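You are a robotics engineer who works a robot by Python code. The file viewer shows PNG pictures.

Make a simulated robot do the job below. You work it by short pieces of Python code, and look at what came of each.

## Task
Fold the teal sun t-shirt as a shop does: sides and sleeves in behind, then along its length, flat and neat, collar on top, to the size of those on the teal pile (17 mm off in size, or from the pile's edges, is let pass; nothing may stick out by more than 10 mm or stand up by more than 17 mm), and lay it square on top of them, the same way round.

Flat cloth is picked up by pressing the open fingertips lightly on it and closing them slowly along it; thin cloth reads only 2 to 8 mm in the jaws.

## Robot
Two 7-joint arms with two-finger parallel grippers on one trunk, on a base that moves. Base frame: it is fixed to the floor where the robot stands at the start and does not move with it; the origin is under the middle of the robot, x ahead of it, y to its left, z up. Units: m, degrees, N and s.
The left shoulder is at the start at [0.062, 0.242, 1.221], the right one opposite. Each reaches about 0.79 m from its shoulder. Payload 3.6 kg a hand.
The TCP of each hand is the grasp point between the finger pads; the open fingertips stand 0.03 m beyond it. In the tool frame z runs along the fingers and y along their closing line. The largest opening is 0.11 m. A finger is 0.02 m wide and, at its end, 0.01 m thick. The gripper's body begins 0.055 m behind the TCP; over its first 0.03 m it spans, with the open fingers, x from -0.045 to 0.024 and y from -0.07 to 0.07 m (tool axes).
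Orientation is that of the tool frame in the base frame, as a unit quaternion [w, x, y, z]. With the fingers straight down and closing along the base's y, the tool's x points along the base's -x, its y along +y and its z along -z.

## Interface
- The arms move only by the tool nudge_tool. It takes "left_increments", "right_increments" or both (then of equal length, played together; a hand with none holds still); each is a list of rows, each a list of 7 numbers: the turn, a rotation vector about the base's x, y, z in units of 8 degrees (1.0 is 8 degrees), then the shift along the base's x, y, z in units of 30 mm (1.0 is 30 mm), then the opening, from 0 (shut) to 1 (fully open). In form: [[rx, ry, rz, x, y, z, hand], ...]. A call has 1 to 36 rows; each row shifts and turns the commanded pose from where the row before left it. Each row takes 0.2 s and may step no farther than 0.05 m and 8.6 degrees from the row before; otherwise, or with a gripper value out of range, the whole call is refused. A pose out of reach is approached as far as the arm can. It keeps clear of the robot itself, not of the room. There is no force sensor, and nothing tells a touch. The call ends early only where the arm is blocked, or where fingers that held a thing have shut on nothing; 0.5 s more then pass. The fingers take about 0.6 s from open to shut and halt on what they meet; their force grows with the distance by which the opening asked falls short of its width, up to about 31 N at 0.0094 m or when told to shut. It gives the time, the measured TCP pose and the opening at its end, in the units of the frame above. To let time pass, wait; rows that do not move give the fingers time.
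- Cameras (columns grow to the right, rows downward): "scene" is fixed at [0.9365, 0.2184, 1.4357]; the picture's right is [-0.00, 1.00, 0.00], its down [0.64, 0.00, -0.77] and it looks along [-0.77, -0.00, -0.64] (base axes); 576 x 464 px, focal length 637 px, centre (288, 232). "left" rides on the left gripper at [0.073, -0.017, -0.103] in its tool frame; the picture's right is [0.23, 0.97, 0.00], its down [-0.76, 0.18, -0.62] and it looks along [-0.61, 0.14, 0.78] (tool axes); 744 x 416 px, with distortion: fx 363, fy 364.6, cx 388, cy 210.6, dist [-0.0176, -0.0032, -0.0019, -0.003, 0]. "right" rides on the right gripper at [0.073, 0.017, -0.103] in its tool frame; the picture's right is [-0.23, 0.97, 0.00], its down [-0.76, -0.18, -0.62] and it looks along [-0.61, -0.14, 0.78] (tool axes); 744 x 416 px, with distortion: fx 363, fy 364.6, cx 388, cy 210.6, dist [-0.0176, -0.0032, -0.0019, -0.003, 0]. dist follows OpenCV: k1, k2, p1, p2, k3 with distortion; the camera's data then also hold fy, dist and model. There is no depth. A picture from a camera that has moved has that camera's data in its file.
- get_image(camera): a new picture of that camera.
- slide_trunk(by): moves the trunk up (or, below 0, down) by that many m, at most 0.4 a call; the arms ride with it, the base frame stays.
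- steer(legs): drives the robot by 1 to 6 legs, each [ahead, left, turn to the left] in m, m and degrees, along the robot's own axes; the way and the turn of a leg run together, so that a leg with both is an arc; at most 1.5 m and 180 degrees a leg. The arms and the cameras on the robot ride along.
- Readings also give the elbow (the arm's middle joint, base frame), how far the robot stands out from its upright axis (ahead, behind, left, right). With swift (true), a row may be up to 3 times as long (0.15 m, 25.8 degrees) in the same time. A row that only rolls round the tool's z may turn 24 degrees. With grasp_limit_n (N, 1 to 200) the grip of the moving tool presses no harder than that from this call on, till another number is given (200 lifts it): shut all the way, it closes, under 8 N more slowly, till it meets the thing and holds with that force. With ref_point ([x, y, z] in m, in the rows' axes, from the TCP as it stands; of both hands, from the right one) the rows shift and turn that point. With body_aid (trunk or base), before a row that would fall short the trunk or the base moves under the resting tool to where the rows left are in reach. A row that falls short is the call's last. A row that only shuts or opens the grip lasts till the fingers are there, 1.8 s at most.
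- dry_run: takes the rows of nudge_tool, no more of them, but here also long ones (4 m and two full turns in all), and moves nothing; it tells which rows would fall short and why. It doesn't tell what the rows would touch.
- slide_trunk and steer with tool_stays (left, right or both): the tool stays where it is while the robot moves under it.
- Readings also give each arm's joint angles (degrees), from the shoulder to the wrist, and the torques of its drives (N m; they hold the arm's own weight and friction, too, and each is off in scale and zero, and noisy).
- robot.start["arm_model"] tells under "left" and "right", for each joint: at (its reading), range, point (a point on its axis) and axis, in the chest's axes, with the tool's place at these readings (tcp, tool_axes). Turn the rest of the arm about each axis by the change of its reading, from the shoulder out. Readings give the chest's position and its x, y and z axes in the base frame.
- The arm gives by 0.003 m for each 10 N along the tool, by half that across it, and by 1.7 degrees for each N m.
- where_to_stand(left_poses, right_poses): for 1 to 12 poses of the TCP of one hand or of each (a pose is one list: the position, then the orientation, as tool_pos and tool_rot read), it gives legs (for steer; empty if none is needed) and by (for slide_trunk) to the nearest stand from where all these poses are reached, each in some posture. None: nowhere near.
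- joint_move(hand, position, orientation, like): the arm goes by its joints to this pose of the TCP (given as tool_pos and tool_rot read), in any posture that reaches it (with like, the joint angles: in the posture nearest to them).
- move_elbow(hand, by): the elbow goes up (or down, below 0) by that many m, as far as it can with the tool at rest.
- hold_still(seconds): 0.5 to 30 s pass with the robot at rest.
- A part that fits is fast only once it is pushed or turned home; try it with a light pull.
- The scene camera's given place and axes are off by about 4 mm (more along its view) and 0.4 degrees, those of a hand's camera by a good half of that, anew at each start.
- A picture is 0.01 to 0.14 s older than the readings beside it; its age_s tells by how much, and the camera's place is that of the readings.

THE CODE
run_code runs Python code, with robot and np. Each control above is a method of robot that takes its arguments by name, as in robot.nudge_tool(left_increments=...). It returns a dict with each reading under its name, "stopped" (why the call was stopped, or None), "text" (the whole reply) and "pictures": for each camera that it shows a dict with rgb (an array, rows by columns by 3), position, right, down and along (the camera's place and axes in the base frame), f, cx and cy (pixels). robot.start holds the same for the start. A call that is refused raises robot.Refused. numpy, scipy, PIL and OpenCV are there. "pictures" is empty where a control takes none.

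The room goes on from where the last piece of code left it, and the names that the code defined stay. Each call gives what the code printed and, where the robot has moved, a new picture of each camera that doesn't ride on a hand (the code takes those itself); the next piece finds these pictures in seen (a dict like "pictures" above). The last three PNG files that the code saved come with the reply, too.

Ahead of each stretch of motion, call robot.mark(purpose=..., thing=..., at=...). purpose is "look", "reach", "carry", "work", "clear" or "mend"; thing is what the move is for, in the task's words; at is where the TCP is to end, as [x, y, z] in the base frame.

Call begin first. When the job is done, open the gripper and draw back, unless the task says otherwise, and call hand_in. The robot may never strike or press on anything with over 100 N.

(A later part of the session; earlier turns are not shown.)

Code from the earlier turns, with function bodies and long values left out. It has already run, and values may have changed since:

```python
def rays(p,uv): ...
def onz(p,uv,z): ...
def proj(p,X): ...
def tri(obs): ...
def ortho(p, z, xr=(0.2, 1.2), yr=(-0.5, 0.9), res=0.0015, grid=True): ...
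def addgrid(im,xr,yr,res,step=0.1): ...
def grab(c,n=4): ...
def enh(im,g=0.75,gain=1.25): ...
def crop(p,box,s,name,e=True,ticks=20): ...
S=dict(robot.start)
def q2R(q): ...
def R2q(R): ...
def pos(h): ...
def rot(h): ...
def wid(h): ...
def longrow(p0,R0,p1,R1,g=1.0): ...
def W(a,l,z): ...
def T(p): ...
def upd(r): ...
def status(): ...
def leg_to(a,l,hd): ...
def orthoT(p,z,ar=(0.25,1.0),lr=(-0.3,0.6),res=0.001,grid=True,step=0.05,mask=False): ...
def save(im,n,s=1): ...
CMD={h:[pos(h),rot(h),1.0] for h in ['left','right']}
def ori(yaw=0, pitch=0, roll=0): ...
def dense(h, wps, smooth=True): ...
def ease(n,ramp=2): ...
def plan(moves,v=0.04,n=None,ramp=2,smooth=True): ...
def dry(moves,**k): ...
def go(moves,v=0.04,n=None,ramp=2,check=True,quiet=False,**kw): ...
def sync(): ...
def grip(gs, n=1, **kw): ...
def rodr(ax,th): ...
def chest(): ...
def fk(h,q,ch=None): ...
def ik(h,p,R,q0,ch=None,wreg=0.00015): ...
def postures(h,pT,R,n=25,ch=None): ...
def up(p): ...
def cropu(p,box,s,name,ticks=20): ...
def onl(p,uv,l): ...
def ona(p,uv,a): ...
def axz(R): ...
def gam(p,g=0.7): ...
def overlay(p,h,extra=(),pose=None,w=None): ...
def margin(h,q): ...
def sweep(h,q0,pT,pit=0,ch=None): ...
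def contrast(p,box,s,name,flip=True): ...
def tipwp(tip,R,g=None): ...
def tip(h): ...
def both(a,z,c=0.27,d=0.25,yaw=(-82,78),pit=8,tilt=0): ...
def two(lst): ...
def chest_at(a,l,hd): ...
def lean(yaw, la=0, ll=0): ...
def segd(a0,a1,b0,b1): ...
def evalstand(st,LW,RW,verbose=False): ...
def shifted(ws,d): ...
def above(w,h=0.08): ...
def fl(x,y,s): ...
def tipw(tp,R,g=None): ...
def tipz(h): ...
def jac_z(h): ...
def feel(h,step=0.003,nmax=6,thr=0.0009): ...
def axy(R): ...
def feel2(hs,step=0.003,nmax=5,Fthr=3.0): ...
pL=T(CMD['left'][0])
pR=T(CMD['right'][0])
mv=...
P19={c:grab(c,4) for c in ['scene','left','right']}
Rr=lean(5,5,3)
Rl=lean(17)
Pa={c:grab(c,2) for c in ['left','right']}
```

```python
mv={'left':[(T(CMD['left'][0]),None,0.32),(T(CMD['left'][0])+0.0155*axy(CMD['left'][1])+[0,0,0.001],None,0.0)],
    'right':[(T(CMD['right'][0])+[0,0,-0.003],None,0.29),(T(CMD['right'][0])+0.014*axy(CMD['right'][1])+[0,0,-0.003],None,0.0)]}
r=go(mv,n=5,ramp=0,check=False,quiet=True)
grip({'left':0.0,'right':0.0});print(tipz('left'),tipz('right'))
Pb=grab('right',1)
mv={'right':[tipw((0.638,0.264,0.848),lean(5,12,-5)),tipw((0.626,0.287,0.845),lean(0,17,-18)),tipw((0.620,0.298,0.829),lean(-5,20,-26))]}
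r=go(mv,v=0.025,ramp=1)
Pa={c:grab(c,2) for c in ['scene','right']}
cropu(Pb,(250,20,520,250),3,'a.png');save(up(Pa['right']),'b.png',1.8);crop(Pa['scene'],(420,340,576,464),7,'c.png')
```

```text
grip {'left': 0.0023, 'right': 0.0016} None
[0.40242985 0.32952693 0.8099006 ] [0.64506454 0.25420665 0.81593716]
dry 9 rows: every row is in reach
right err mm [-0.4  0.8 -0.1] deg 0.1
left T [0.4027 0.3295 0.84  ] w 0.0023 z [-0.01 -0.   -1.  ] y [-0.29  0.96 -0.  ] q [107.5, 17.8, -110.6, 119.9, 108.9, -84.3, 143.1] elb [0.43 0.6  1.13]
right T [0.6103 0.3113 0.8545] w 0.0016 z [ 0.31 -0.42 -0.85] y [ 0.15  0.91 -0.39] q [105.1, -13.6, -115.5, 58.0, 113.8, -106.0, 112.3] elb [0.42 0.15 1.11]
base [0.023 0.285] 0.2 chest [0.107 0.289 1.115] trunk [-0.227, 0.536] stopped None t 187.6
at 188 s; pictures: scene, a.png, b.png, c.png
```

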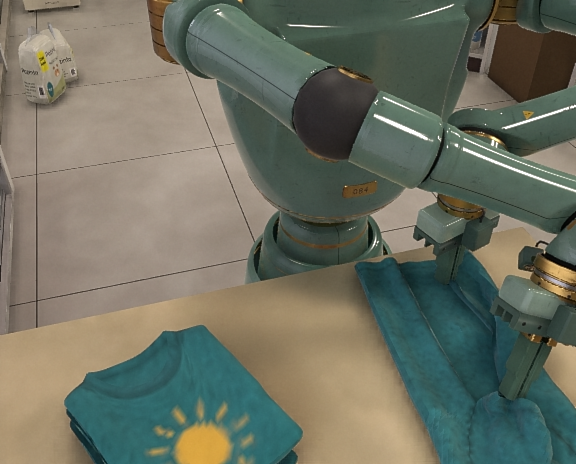

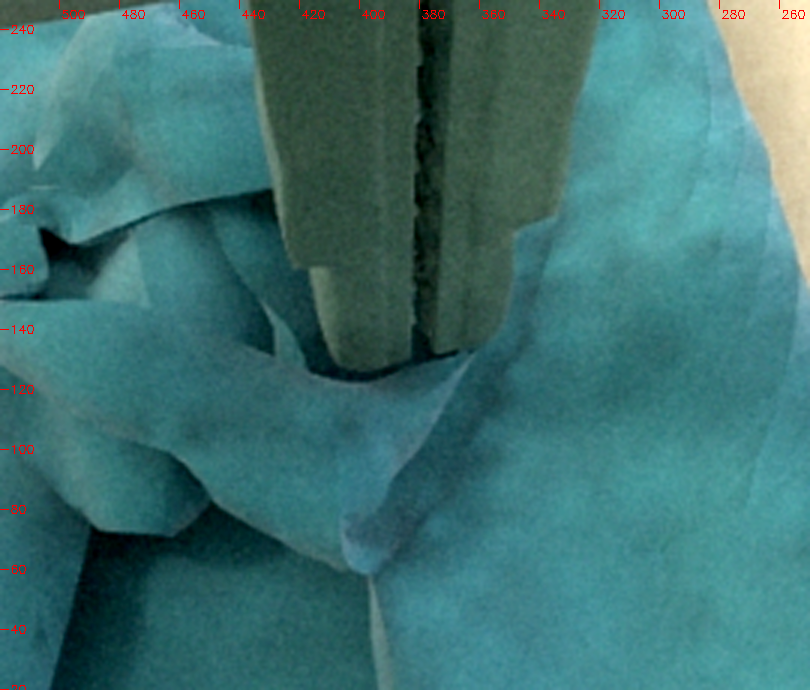

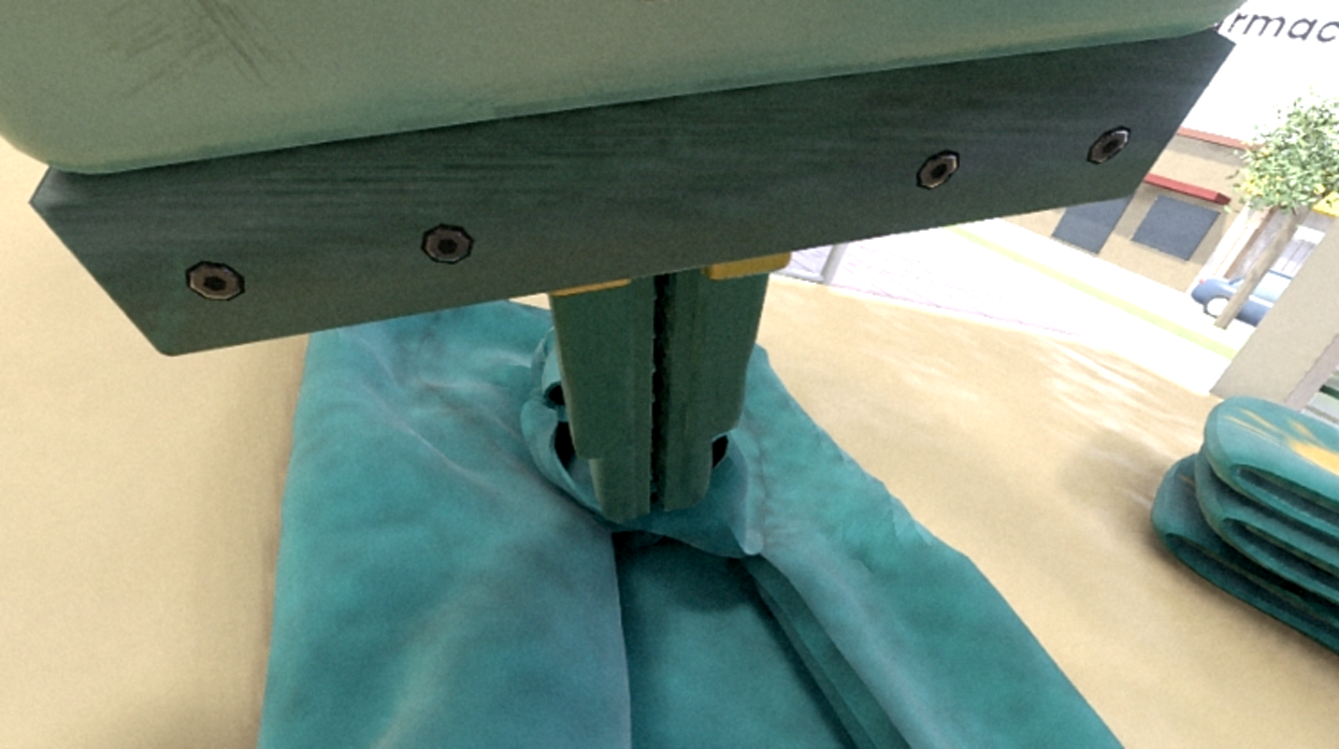

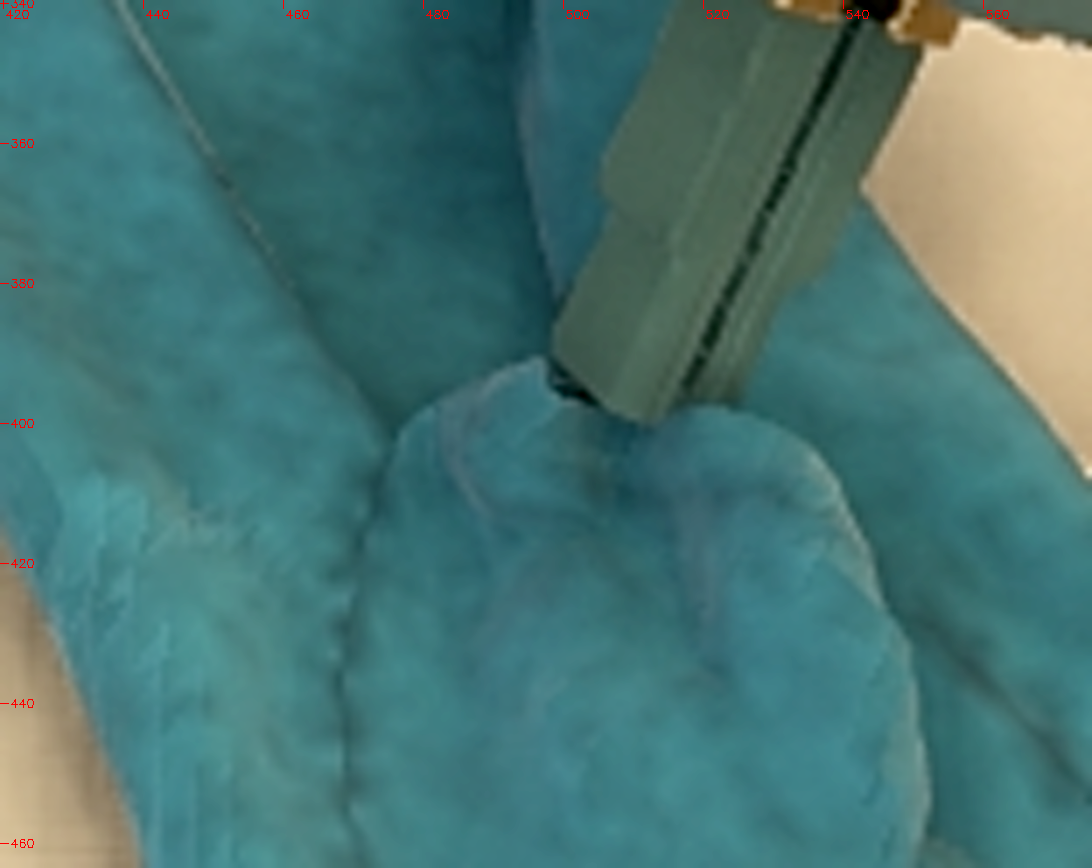

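```python
import inspect
status()
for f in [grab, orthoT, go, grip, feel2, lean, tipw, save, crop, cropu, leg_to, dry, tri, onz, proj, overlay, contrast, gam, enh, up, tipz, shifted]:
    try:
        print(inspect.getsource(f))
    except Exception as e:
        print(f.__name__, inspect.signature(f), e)
```

```text
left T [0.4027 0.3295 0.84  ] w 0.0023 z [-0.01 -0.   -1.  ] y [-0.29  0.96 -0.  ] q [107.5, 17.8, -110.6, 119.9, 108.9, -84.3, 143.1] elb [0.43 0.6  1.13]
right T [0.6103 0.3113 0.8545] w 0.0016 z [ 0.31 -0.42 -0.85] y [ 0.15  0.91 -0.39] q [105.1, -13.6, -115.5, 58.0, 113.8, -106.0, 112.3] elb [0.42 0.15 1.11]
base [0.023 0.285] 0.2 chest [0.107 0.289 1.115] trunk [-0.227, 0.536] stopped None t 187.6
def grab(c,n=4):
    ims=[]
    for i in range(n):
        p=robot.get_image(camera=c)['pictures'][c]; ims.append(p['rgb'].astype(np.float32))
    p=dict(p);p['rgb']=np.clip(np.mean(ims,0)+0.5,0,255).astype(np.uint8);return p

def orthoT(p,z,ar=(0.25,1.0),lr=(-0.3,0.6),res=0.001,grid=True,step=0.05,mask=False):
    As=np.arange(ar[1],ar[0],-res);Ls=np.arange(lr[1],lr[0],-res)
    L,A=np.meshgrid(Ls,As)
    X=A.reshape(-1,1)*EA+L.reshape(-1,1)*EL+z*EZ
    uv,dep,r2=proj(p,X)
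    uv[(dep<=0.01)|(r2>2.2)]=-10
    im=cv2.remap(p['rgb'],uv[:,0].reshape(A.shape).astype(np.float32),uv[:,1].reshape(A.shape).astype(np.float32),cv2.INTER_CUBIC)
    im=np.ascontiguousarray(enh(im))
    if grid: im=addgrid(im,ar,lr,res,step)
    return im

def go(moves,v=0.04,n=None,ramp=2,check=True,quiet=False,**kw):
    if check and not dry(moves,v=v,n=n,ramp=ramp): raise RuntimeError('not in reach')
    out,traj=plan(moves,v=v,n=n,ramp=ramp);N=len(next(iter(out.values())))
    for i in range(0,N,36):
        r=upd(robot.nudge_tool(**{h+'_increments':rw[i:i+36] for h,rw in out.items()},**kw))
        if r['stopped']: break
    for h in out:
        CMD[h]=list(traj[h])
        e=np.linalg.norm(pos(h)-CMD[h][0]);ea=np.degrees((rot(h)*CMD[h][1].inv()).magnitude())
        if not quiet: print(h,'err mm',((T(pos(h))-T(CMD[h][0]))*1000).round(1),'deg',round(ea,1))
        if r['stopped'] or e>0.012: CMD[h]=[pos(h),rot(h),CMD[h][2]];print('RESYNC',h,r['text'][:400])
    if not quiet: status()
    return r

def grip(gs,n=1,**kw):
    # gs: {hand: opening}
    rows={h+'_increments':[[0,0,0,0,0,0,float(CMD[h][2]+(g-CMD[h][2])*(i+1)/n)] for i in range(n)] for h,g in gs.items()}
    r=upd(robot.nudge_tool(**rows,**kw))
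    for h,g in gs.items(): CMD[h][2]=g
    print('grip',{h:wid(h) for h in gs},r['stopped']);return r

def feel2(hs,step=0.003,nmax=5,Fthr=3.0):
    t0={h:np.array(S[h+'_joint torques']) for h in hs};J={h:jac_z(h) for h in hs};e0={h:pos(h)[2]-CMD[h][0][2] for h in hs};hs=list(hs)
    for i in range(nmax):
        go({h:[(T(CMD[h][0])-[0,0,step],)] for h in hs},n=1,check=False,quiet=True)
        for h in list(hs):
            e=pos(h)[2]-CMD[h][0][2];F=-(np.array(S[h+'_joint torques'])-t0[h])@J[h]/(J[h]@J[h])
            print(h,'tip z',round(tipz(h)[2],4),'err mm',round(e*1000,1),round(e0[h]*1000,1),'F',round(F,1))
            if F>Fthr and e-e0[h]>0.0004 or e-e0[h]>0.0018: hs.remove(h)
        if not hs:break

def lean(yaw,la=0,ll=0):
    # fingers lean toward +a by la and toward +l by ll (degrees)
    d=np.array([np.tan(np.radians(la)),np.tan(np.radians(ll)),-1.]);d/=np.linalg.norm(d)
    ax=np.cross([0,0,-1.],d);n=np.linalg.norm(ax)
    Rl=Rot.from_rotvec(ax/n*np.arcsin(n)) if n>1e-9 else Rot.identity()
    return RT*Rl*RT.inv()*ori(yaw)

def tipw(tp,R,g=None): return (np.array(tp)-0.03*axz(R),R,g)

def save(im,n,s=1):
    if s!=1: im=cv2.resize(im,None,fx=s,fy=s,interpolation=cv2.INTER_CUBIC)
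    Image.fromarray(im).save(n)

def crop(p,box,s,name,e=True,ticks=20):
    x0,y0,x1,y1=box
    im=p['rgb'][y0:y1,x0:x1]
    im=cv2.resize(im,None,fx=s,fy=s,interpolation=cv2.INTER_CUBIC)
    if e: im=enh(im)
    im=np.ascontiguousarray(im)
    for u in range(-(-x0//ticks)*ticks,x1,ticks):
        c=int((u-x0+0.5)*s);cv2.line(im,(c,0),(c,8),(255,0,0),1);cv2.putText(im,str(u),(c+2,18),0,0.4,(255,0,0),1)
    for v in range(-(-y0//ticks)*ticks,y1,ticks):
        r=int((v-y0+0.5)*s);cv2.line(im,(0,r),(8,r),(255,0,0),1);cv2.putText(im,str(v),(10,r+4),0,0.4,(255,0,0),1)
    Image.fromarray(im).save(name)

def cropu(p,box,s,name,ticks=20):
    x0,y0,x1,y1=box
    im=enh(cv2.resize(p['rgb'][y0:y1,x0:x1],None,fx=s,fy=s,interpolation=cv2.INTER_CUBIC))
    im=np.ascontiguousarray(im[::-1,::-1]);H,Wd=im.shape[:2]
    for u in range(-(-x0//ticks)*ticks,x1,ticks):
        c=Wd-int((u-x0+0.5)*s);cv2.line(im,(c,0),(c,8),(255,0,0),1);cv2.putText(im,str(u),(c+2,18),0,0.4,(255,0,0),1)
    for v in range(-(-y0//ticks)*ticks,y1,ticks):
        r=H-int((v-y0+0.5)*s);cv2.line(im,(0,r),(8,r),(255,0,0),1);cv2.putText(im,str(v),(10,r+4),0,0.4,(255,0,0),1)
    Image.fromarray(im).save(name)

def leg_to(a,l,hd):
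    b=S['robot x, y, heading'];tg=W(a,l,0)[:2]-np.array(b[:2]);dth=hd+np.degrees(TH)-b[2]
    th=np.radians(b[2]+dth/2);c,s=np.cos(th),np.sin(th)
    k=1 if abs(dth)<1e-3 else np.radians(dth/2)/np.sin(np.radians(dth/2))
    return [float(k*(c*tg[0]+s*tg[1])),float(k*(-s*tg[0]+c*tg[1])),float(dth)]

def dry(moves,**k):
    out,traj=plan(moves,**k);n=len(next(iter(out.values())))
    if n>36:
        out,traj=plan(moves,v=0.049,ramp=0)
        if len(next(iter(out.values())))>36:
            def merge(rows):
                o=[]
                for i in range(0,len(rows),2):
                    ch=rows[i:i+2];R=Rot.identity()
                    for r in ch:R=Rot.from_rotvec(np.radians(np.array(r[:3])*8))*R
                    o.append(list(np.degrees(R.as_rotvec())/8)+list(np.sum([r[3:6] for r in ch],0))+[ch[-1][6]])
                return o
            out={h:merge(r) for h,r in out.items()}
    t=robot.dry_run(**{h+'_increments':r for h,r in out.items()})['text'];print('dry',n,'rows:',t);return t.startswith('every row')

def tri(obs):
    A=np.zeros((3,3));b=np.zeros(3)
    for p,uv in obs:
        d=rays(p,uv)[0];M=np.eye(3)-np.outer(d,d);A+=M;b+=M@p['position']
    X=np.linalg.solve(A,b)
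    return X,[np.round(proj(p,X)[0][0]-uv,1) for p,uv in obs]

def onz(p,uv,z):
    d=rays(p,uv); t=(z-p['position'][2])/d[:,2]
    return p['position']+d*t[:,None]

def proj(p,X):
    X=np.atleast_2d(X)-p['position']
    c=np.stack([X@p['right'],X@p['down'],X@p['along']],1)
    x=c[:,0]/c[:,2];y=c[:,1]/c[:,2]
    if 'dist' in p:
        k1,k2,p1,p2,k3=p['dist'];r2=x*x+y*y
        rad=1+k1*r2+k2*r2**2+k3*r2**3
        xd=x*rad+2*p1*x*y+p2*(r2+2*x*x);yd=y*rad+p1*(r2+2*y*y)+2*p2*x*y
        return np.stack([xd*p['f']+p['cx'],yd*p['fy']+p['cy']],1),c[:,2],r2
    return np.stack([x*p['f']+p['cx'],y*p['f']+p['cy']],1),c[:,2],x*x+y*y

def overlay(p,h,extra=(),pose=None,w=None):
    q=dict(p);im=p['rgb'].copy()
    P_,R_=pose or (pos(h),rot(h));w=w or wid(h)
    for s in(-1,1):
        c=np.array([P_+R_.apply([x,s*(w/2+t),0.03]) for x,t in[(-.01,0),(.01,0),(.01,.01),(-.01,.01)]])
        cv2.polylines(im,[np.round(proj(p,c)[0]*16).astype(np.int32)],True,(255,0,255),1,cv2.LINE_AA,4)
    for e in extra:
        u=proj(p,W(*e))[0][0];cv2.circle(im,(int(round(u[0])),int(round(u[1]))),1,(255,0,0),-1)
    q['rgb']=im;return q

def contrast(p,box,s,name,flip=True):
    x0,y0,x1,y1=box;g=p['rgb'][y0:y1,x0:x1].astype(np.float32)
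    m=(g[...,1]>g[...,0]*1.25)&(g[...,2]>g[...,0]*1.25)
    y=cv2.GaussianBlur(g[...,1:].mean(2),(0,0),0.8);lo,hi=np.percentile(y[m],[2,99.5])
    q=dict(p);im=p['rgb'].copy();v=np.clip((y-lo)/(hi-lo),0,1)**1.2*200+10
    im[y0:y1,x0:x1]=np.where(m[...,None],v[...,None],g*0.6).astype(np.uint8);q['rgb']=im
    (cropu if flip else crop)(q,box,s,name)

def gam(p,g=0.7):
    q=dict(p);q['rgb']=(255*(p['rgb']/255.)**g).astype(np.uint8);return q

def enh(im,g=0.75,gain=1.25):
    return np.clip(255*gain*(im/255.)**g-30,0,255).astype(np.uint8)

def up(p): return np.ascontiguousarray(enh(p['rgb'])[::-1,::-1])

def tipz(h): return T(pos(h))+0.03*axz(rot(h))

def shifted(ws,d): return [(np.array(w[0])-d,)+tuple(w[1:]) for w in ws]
at 188 s; pictures: none, as the robot has not moved
```

```python
ps=grab('scene',6);pl=grab('left',4);pr=grab('right',4)
cropu(ps,(130,150,470,464),3,'s.png')
save(enh(pl['rgb']),'l.png',1.5)
save(enh(pr['rgb']),'r.png',1.5)
print(S.keys())
```

```text
dict_keys(['stopped', 'text', 'clock', 'left_tool_pos', 'left_tool_rot', 'left_gripper_width', 'left_joint angles', 'left_joint torques', 'left_elbow', 'right_tool_pos', 'right_tool_rot', 'right_gripper_width', 'right_joint angles', 'right_joint torques', 'right_elbow', 'trunk travel left (down, up)', 'robot x, y, heading', 'stands out', 'chest position', 'chest axes', 'pictures', 'arm_model', "right joints allow a turn about the tool's z of", "left joints allow a turn about the tool's z of"])
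at 188 s; pictures: s.png, l.png, r.png
```

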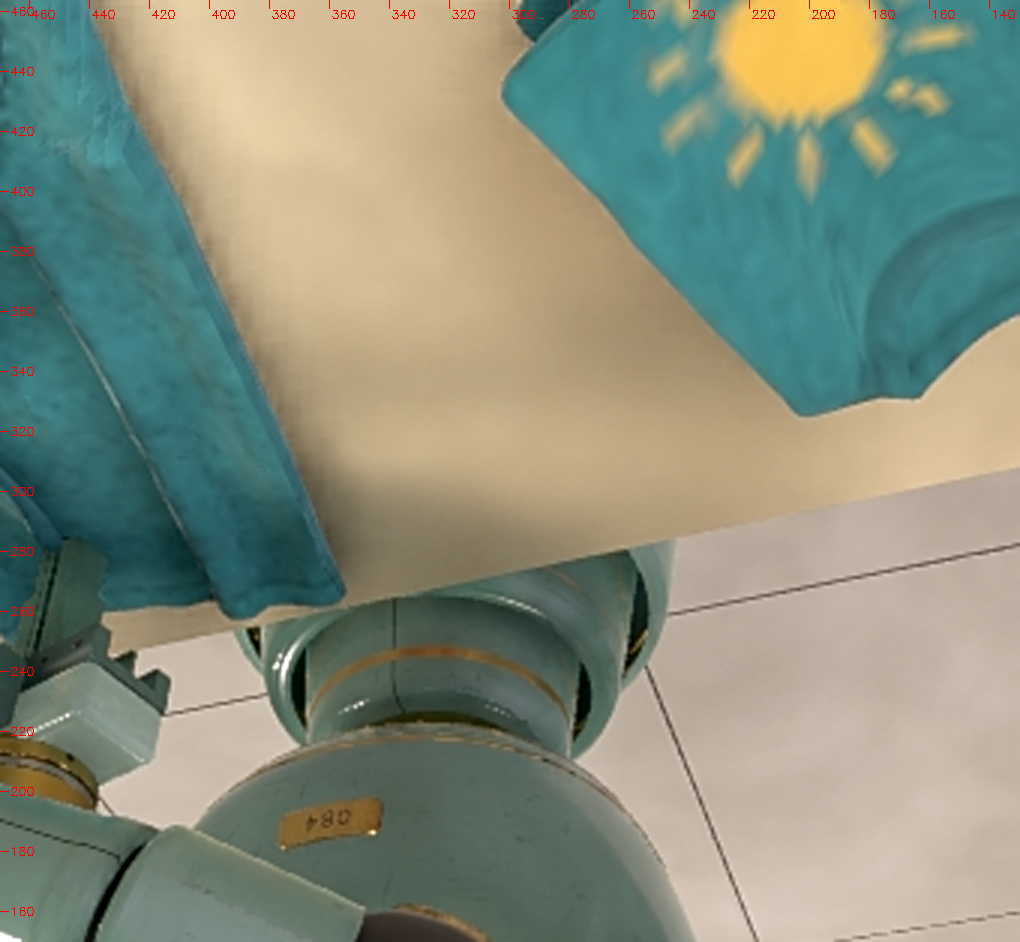

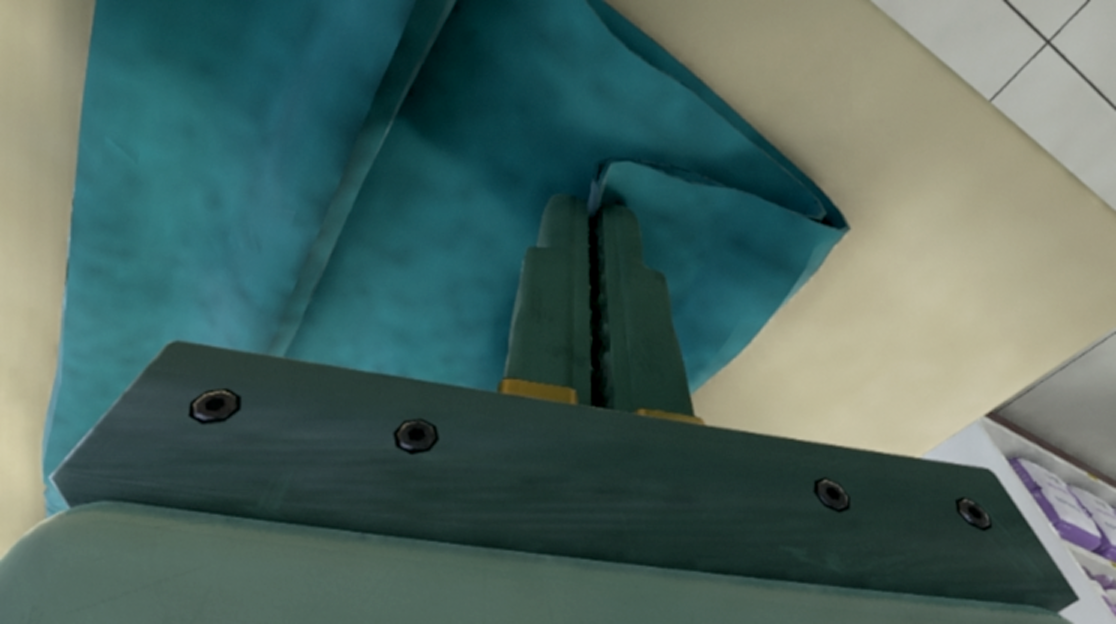

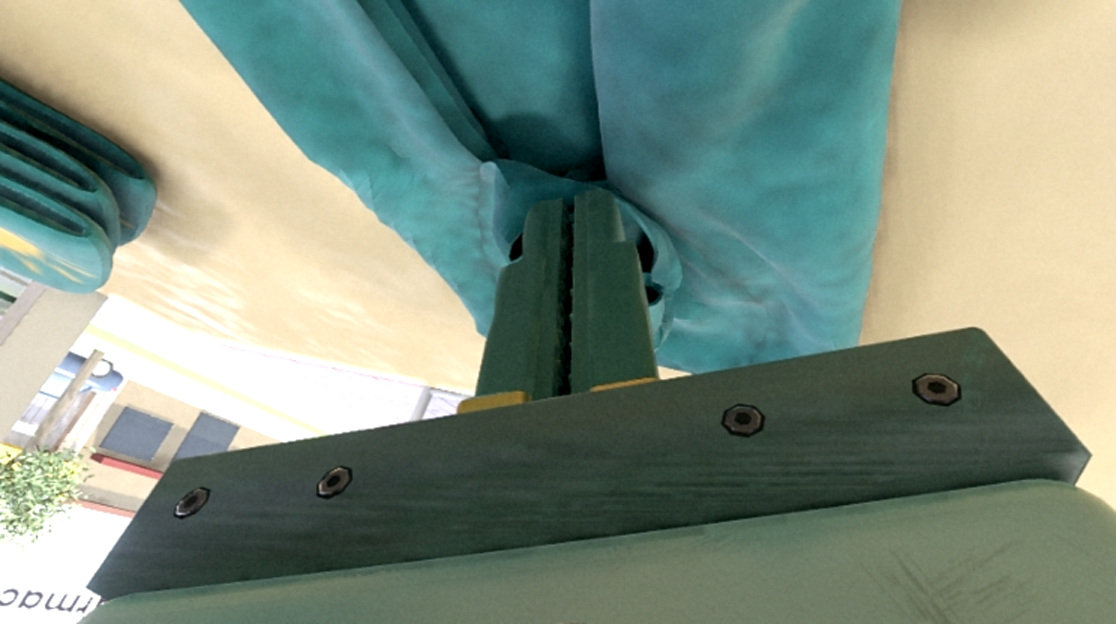

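```python
status()
ps=grab('scene',6)
cropu(ps,(330,180,576,464),3.5,'s.png')
save(orthoT(ps,0.806,(0.3,0.8),(0.1,0.5),0.0005),'o.png')
```

```text
left T [0.4027 0.3295 0.84  ] w 0.0023 z [-0.01 -0.   -1.  ] y [-0.29  0.96 -0.  ] q [107.5, 17.8, -110.6, 119.9, 108.9, -84.3, 143.1] elb [0.43 0.6  1.13]
right T [0.6103 0.3113 0.8545] w 0.0016 z [ 0.31 -0.42 -0.85] y [ 0.15  0.91 -0.39] q [105.1, -13.6, -115.5, 58.0, 113.8, -106.0, 112.3] elb [0.42 0.15 1.11]
base [0.023 0.285] 0.2 chest [0.107 0.289 1.115] trunk [-0.227, 0.536] stopped None t 187.6
at 188 s; pictures: s.png, o.png
```

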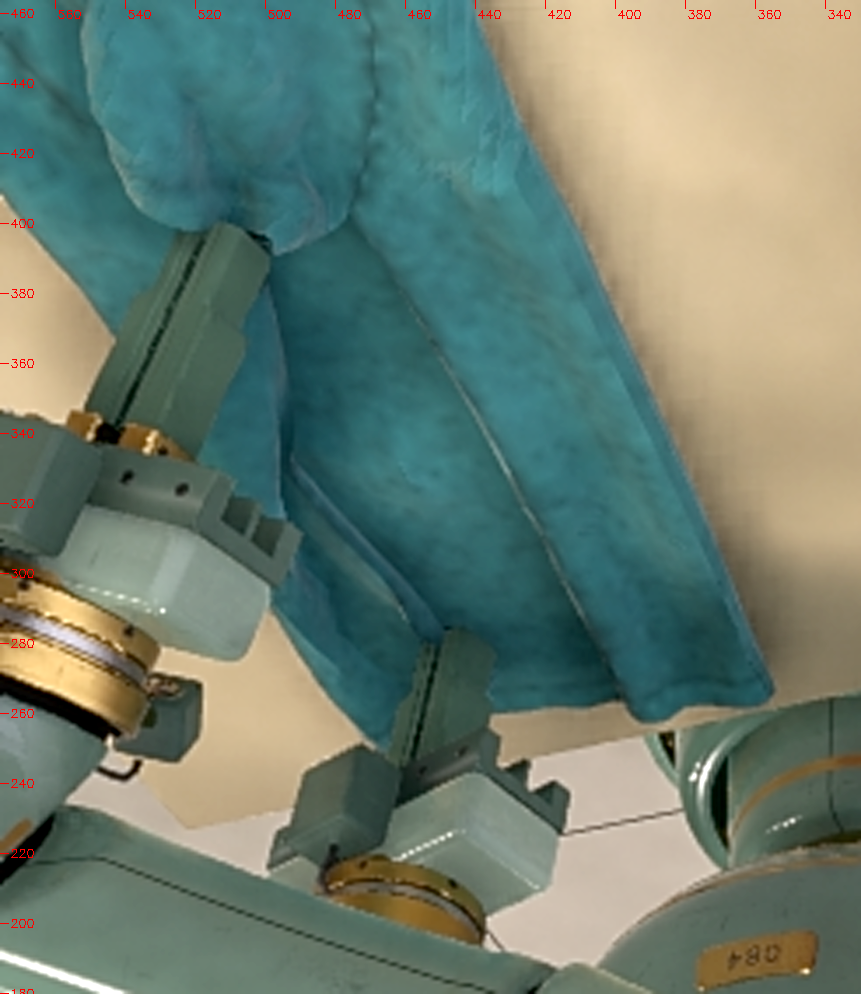

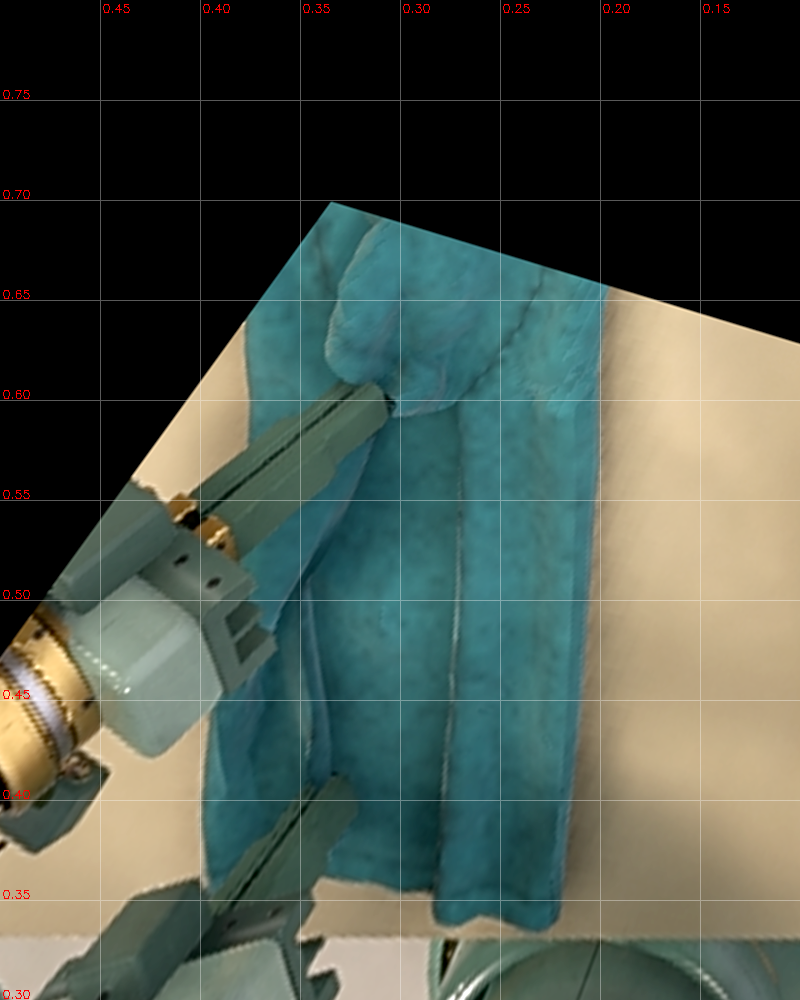

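```python
robot.mark(purpose='work',thing='teal sun t-shirt, left side flap',at=W(0.385,0.328,0.862).tolist())
r=go({'right':[tipw((0.618,0.302,0.8185),lean(-5,18,-22),0)],
      'left':[tipw((0.398,0.328,0.826),lean(12,0,4),0),tipw((0.388,0.326,0.832),lean(6,0,10),0)]},v=0.015)
pl=grab('left',3);pr=grab('right',3);ps=grab('scene',4)
save(enh(pl['rgb']),'l.png',1.5)
save(enh(pr['rgb']),'r.png',1.5)
save(orthoT(ps,0.806,(0.3,0.8),(0.1,0.5),0.0005),'o.png')
```

```text
dry 8 rows: every row is in reach
right err mm [ 0.   0.5 -0.3] deg 0.4
left err mm [0.1 0.2 1.8] deg 0.1
left T [0.3881 0.321  0.8633] w 0.0023 z [-0.    0.17 -0.98] y [-0.11  0.98  0.17] q [113.7, 8.6, -111.3, 117.3, 121.3, -92.3, 139.0] elb [0.43 0.55 1.16]
right T [0.6094 0.3133 0.8448] w 0.0016 z [ 0.29 -0.37 -0.89] y [ 0.14  0.93 -0.34] q [103.9, -12.0, -114.0, 58.9, 112.5, -102.9, 110.8] elb [0.43 0.14 1.11]
base [0.023 0.285] 0.2 chest [0.107 0.289 1.115] trunk [-0.227, 0.536] stopped None t 189.4
at 190 s; pictures: scene, l.png, r.png, o.png
```

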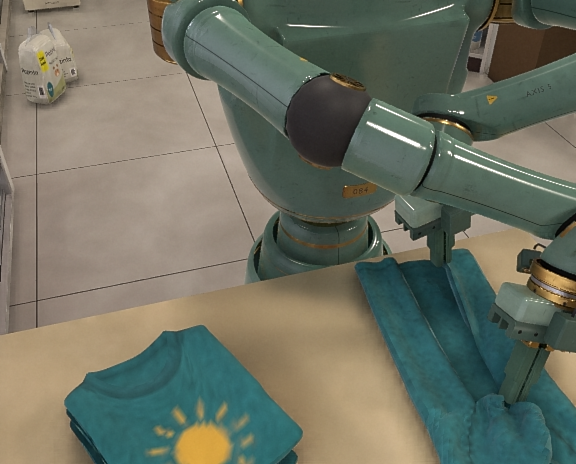

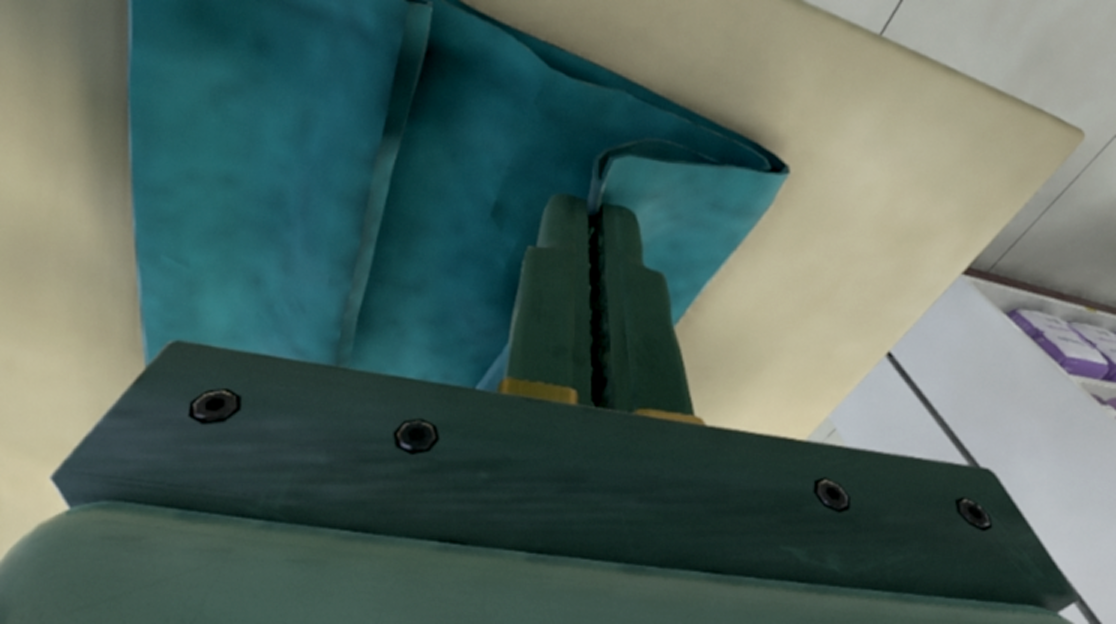

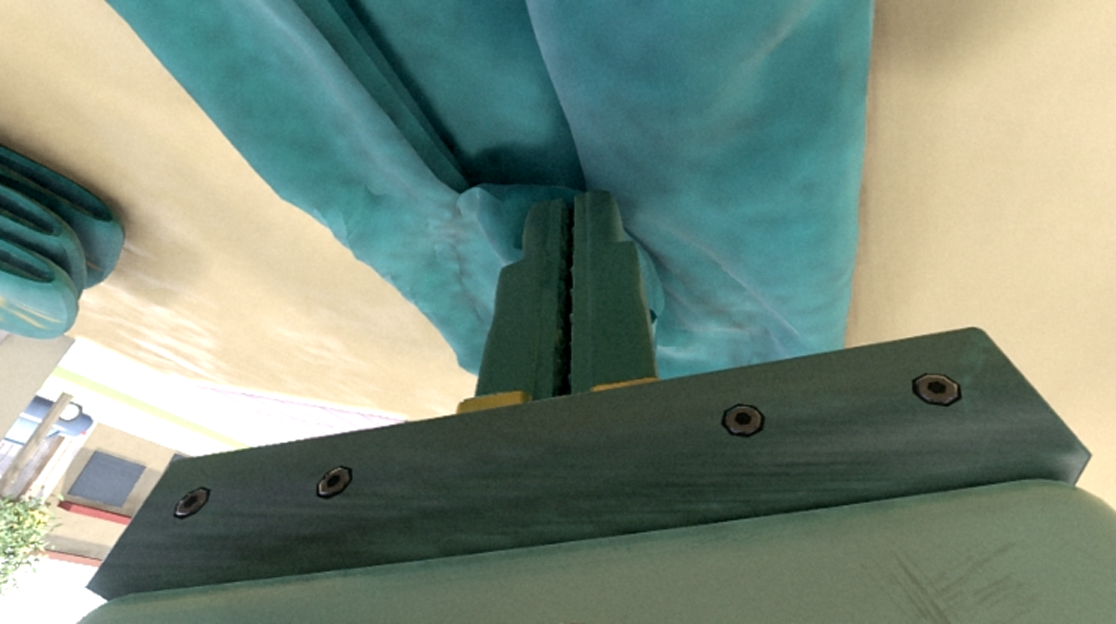

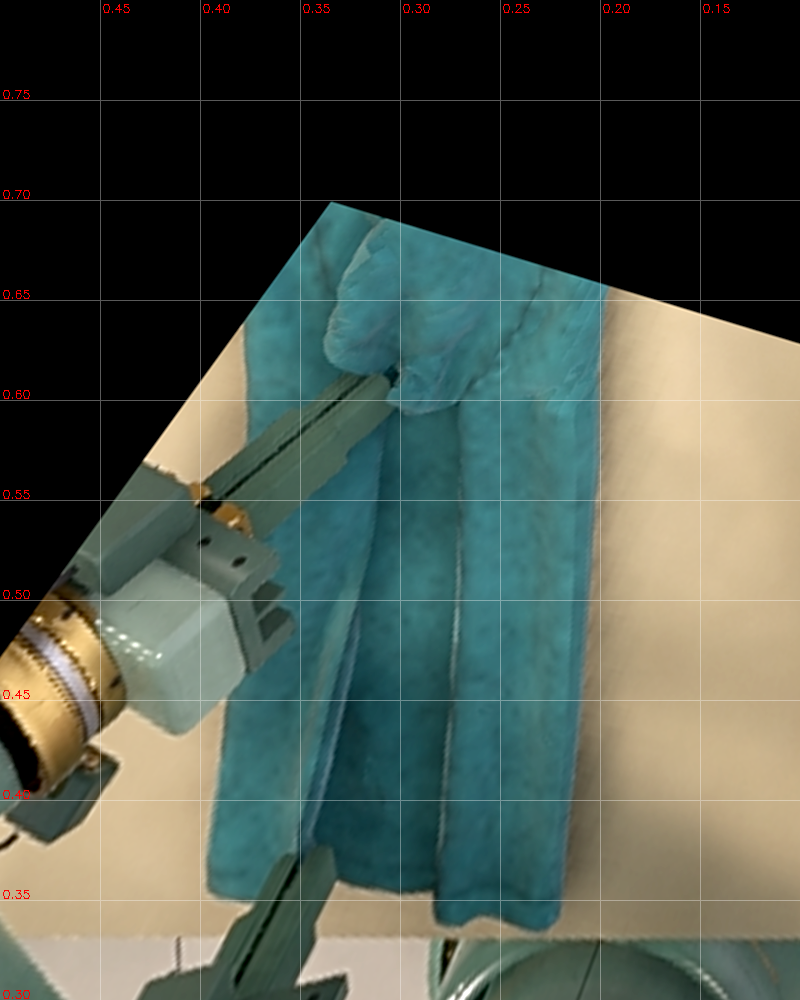

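```python
robot.mark(purpose='work',thing='teal sun t-shirt, left side flap',at=W(0.378,0.315,0.843).tolist())
r=go({'left':[tipw((0.381,0.327,0.826),lean(1,0,22),0),tipw((0.378,0.329,0.8175),lean(-3,0,34),0)]},v=0.02)
pl=grab('left',3);pr=grab('right',3);ps=grab('scene',4)
save(enh(pl['rgb']),'l.png',1.5)
save(enh(pr['rgb']),'r.png',1.5)
save(orthoT(ps,0.806,(0.3,0.8),(0.1,0.5),0.0005),'o.png')
```

```text
dry 10 rows: every row is in reach
left err mm [-0.6  0.   1.3] deg 0.3
left T [0.3774 0.3122 0.8437] w 0.0023 z [ 0.    0.56 -0.83] y [0.05 0.83 0.55] q [115.3, -11.6, -120.2, 102.0, 140.7, -107.1, 135.8] elb [0.42 0.44 1.16]
right T [0.6091 0.3135 0.8445] w 0.0016 z [ 0.29 -0.37 -0.89] y [ 0.14  0.93 -0.34] q [104.1, -12.0, -114.0, 59.0, 112.6, -103.0, 110.9] elb [0.43 0.14 1.11]
base [0.023 0.285] 0.2 chest [0.108 0.289 1.114] trunk [-0.227, 0.536] stopped None t 192.0
at 192 s; pictures: scene, l.png, r.png, o.png
```

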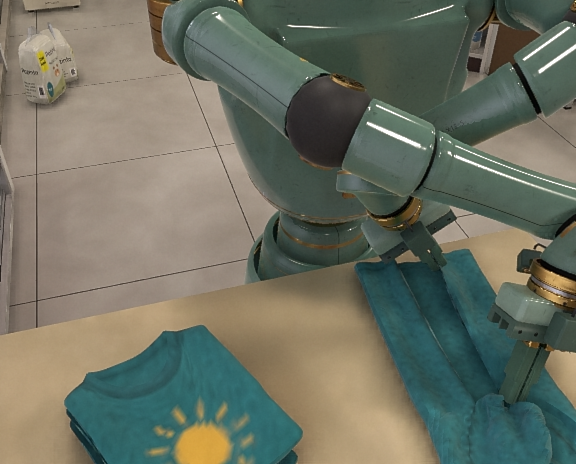

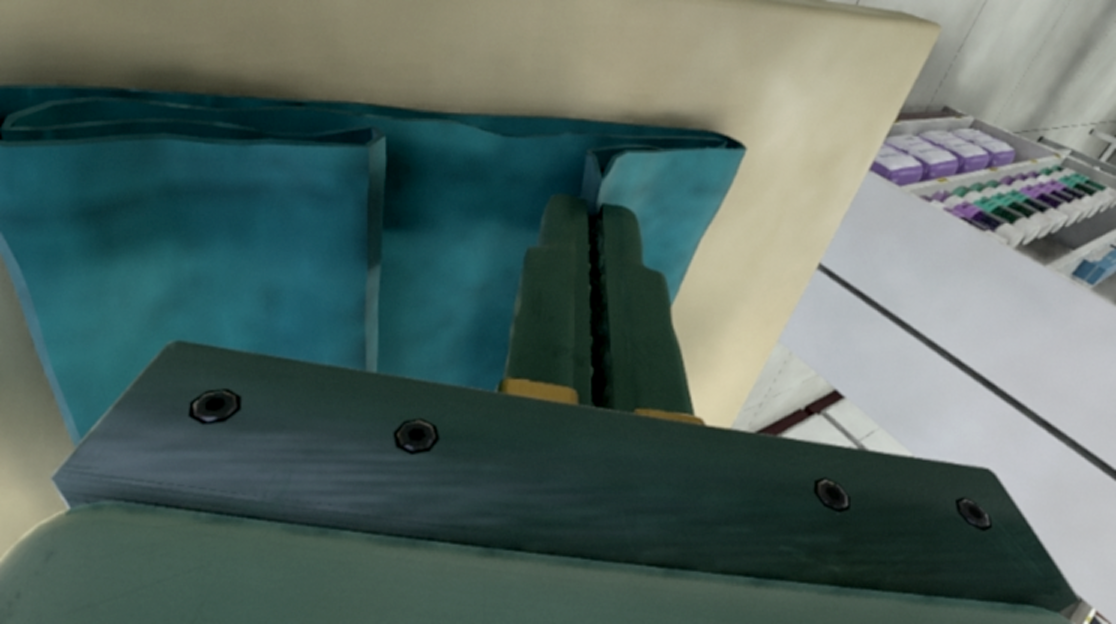

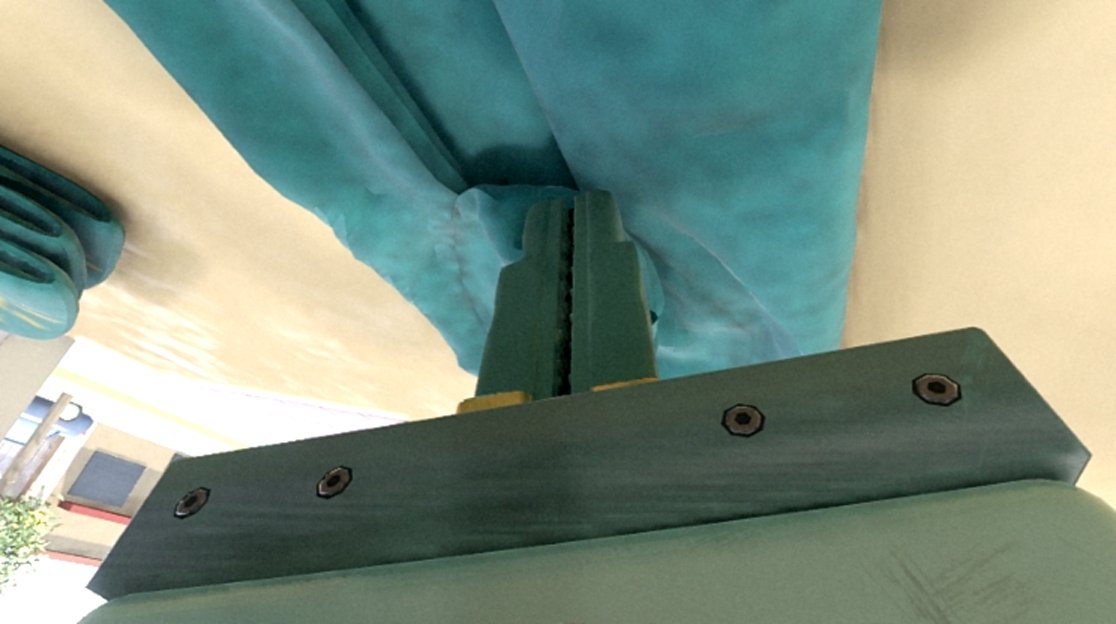

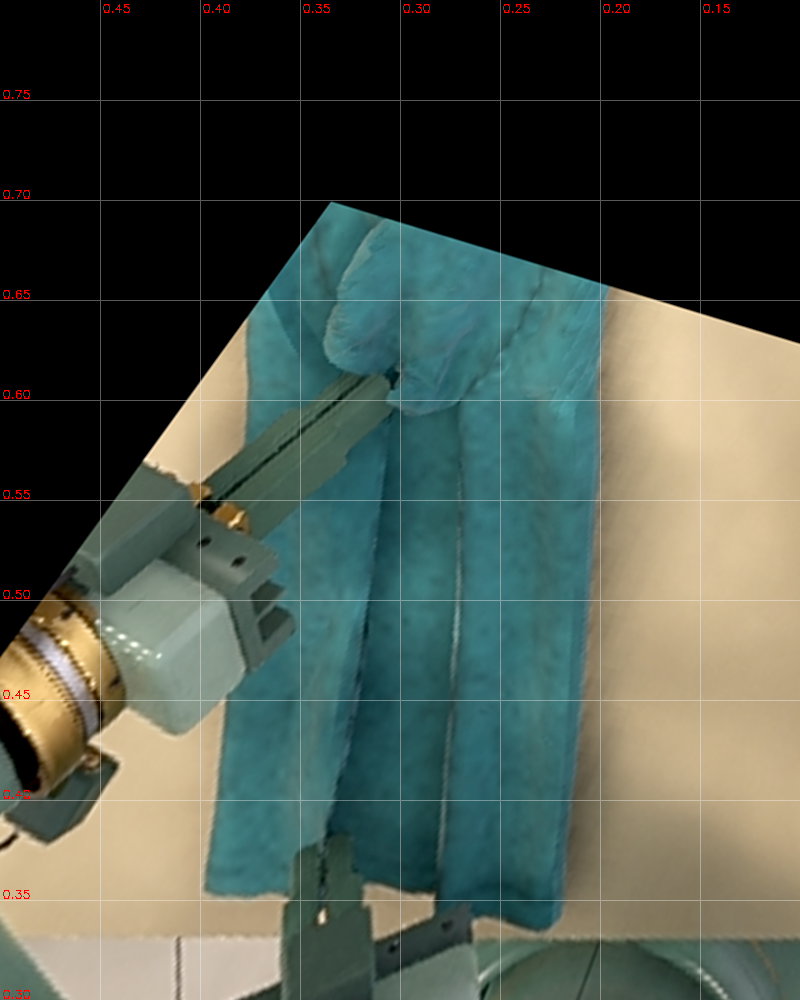

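```python
RL=CMD['left'][1];RR_=CMD['right'][1]
tl=T(CMD['left'][0])+0.03*axz(RL);tr=T(CMD['right'][0])+0.03*axz(RR_)
robot.mark(purpose='clear',thing='teal sun t-shirt',at=W(0.58,0.31,0.95).tolist())
r=go({'left':[tipw(tl+[0,0,0.005],RL,0.16)],'right':[tipw(tr+[0,0,0.005],RR_,0.16)]},n=3,check=False,quiet=True)
mv={'left':[tipw(tl+[0,0,0.005]-0.03*axz(RL),RL,0.2),tipw((0.385,0.345,0.885),lean(-15,0,12),0.3)],
    'right':[tipw(tr+[0,0,0.005]-0.035*axz(RR_),RR_,0.2),tipw((0.615,0.29,0.915),lean(5,10,-8),0.35)]}
r=go(mv,v=0.03)
pl=grab('left',3);pr=grab('right',3);ps=grab('scene',4)
save(up(pr),'r.png',1.5)
cropu(ps,(330,180,576,464),3.5,'s.png')
save(orthoT(ps,0.806,(0.3,0.8),(0.1,0.5),0.0005),'o.png')
print(r['text'])
```

```text
dry 9 rows: every row is in reach
left err mm [-0.1  0.7  0.8] deg 0.2
right err mm [-0.2 -0.1 -0.5] deg 0.4
left T [0.3849 0.3394 0.9151] w 0.0322 z [ 0.    0.21 -0.98] y [0.26 0.94 0.2 ] q [116.0, 13.2, -103.3, 121.0, 132.1, -104.6, 122.6] elb [0.43 0.58 1.17]
right T [0.6096 0.294  0.9438] w 0.0386 z [ 0.17 -0.14 -0.98] y [-0.08  0.98 -0.16] q [111.9, 1.6, -100.3, 69.7, 123.4, -106.1, 96.0] elb [0.44 0.07 1.15]
base [0.023 0.285] 0.2 chest [0.108 0.29  1.114] trunk [-0.227, 0.536] stopped None t 195.2
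clock: 195.2
left_tool_pos: [0.2681, 0.4376, 0.9151]
left_tool_rot: [-0.029, -0.017, 0.994, 0.102]
left_gripper_width: 0.0322
left_joint angles: [116.0, 13.2, -103.3, 121.0, 132.1, -104.6, 122.6]
left_joint torques: [16.76, 0.96, 5.66, 0.04, 0.22, -0.11, -0.2]
left_elbow: [0.241, 0.677, 1.1741]
right_tool_pos: [0.4962, 0.4603, 0.9438]
right_tool_rot: [0.093, -0.193, 0.975, -0.062]
right_gripper_width: 0.0386
right_joint angles: [111.9, 1.6, -100.3, 69.7, 123.4, -106.1, 96.0]
right_joint torques: [21.45, 1.08, 5.91, -0.7, -0.22, -0.12, 0.06]
right_elbow: [0.3972, 0.1942, 1.154]
left joints allow a turn about the tool's z of: [330.0, -110.0]
right joints allow a turn about the tool's z of: [100.0, -290.0]
trunk travel left (down, up): [-0.227, 0.536]
robot x, y, heading: [-0.0615, 0.2793, 17.3]
stands out: [0.61, 0.3, 0.36, 0.3]
chest position: [0.018, 0.3085, 1.1136]
chest axes: [[0.9314, 0.2889, -0.2212], [-0.2963, 0.9551, -0.0001], [0.2113, 0.0656, 0.9752]]
at 195 s; pictures: scene, r.png, s.png, o.png
```

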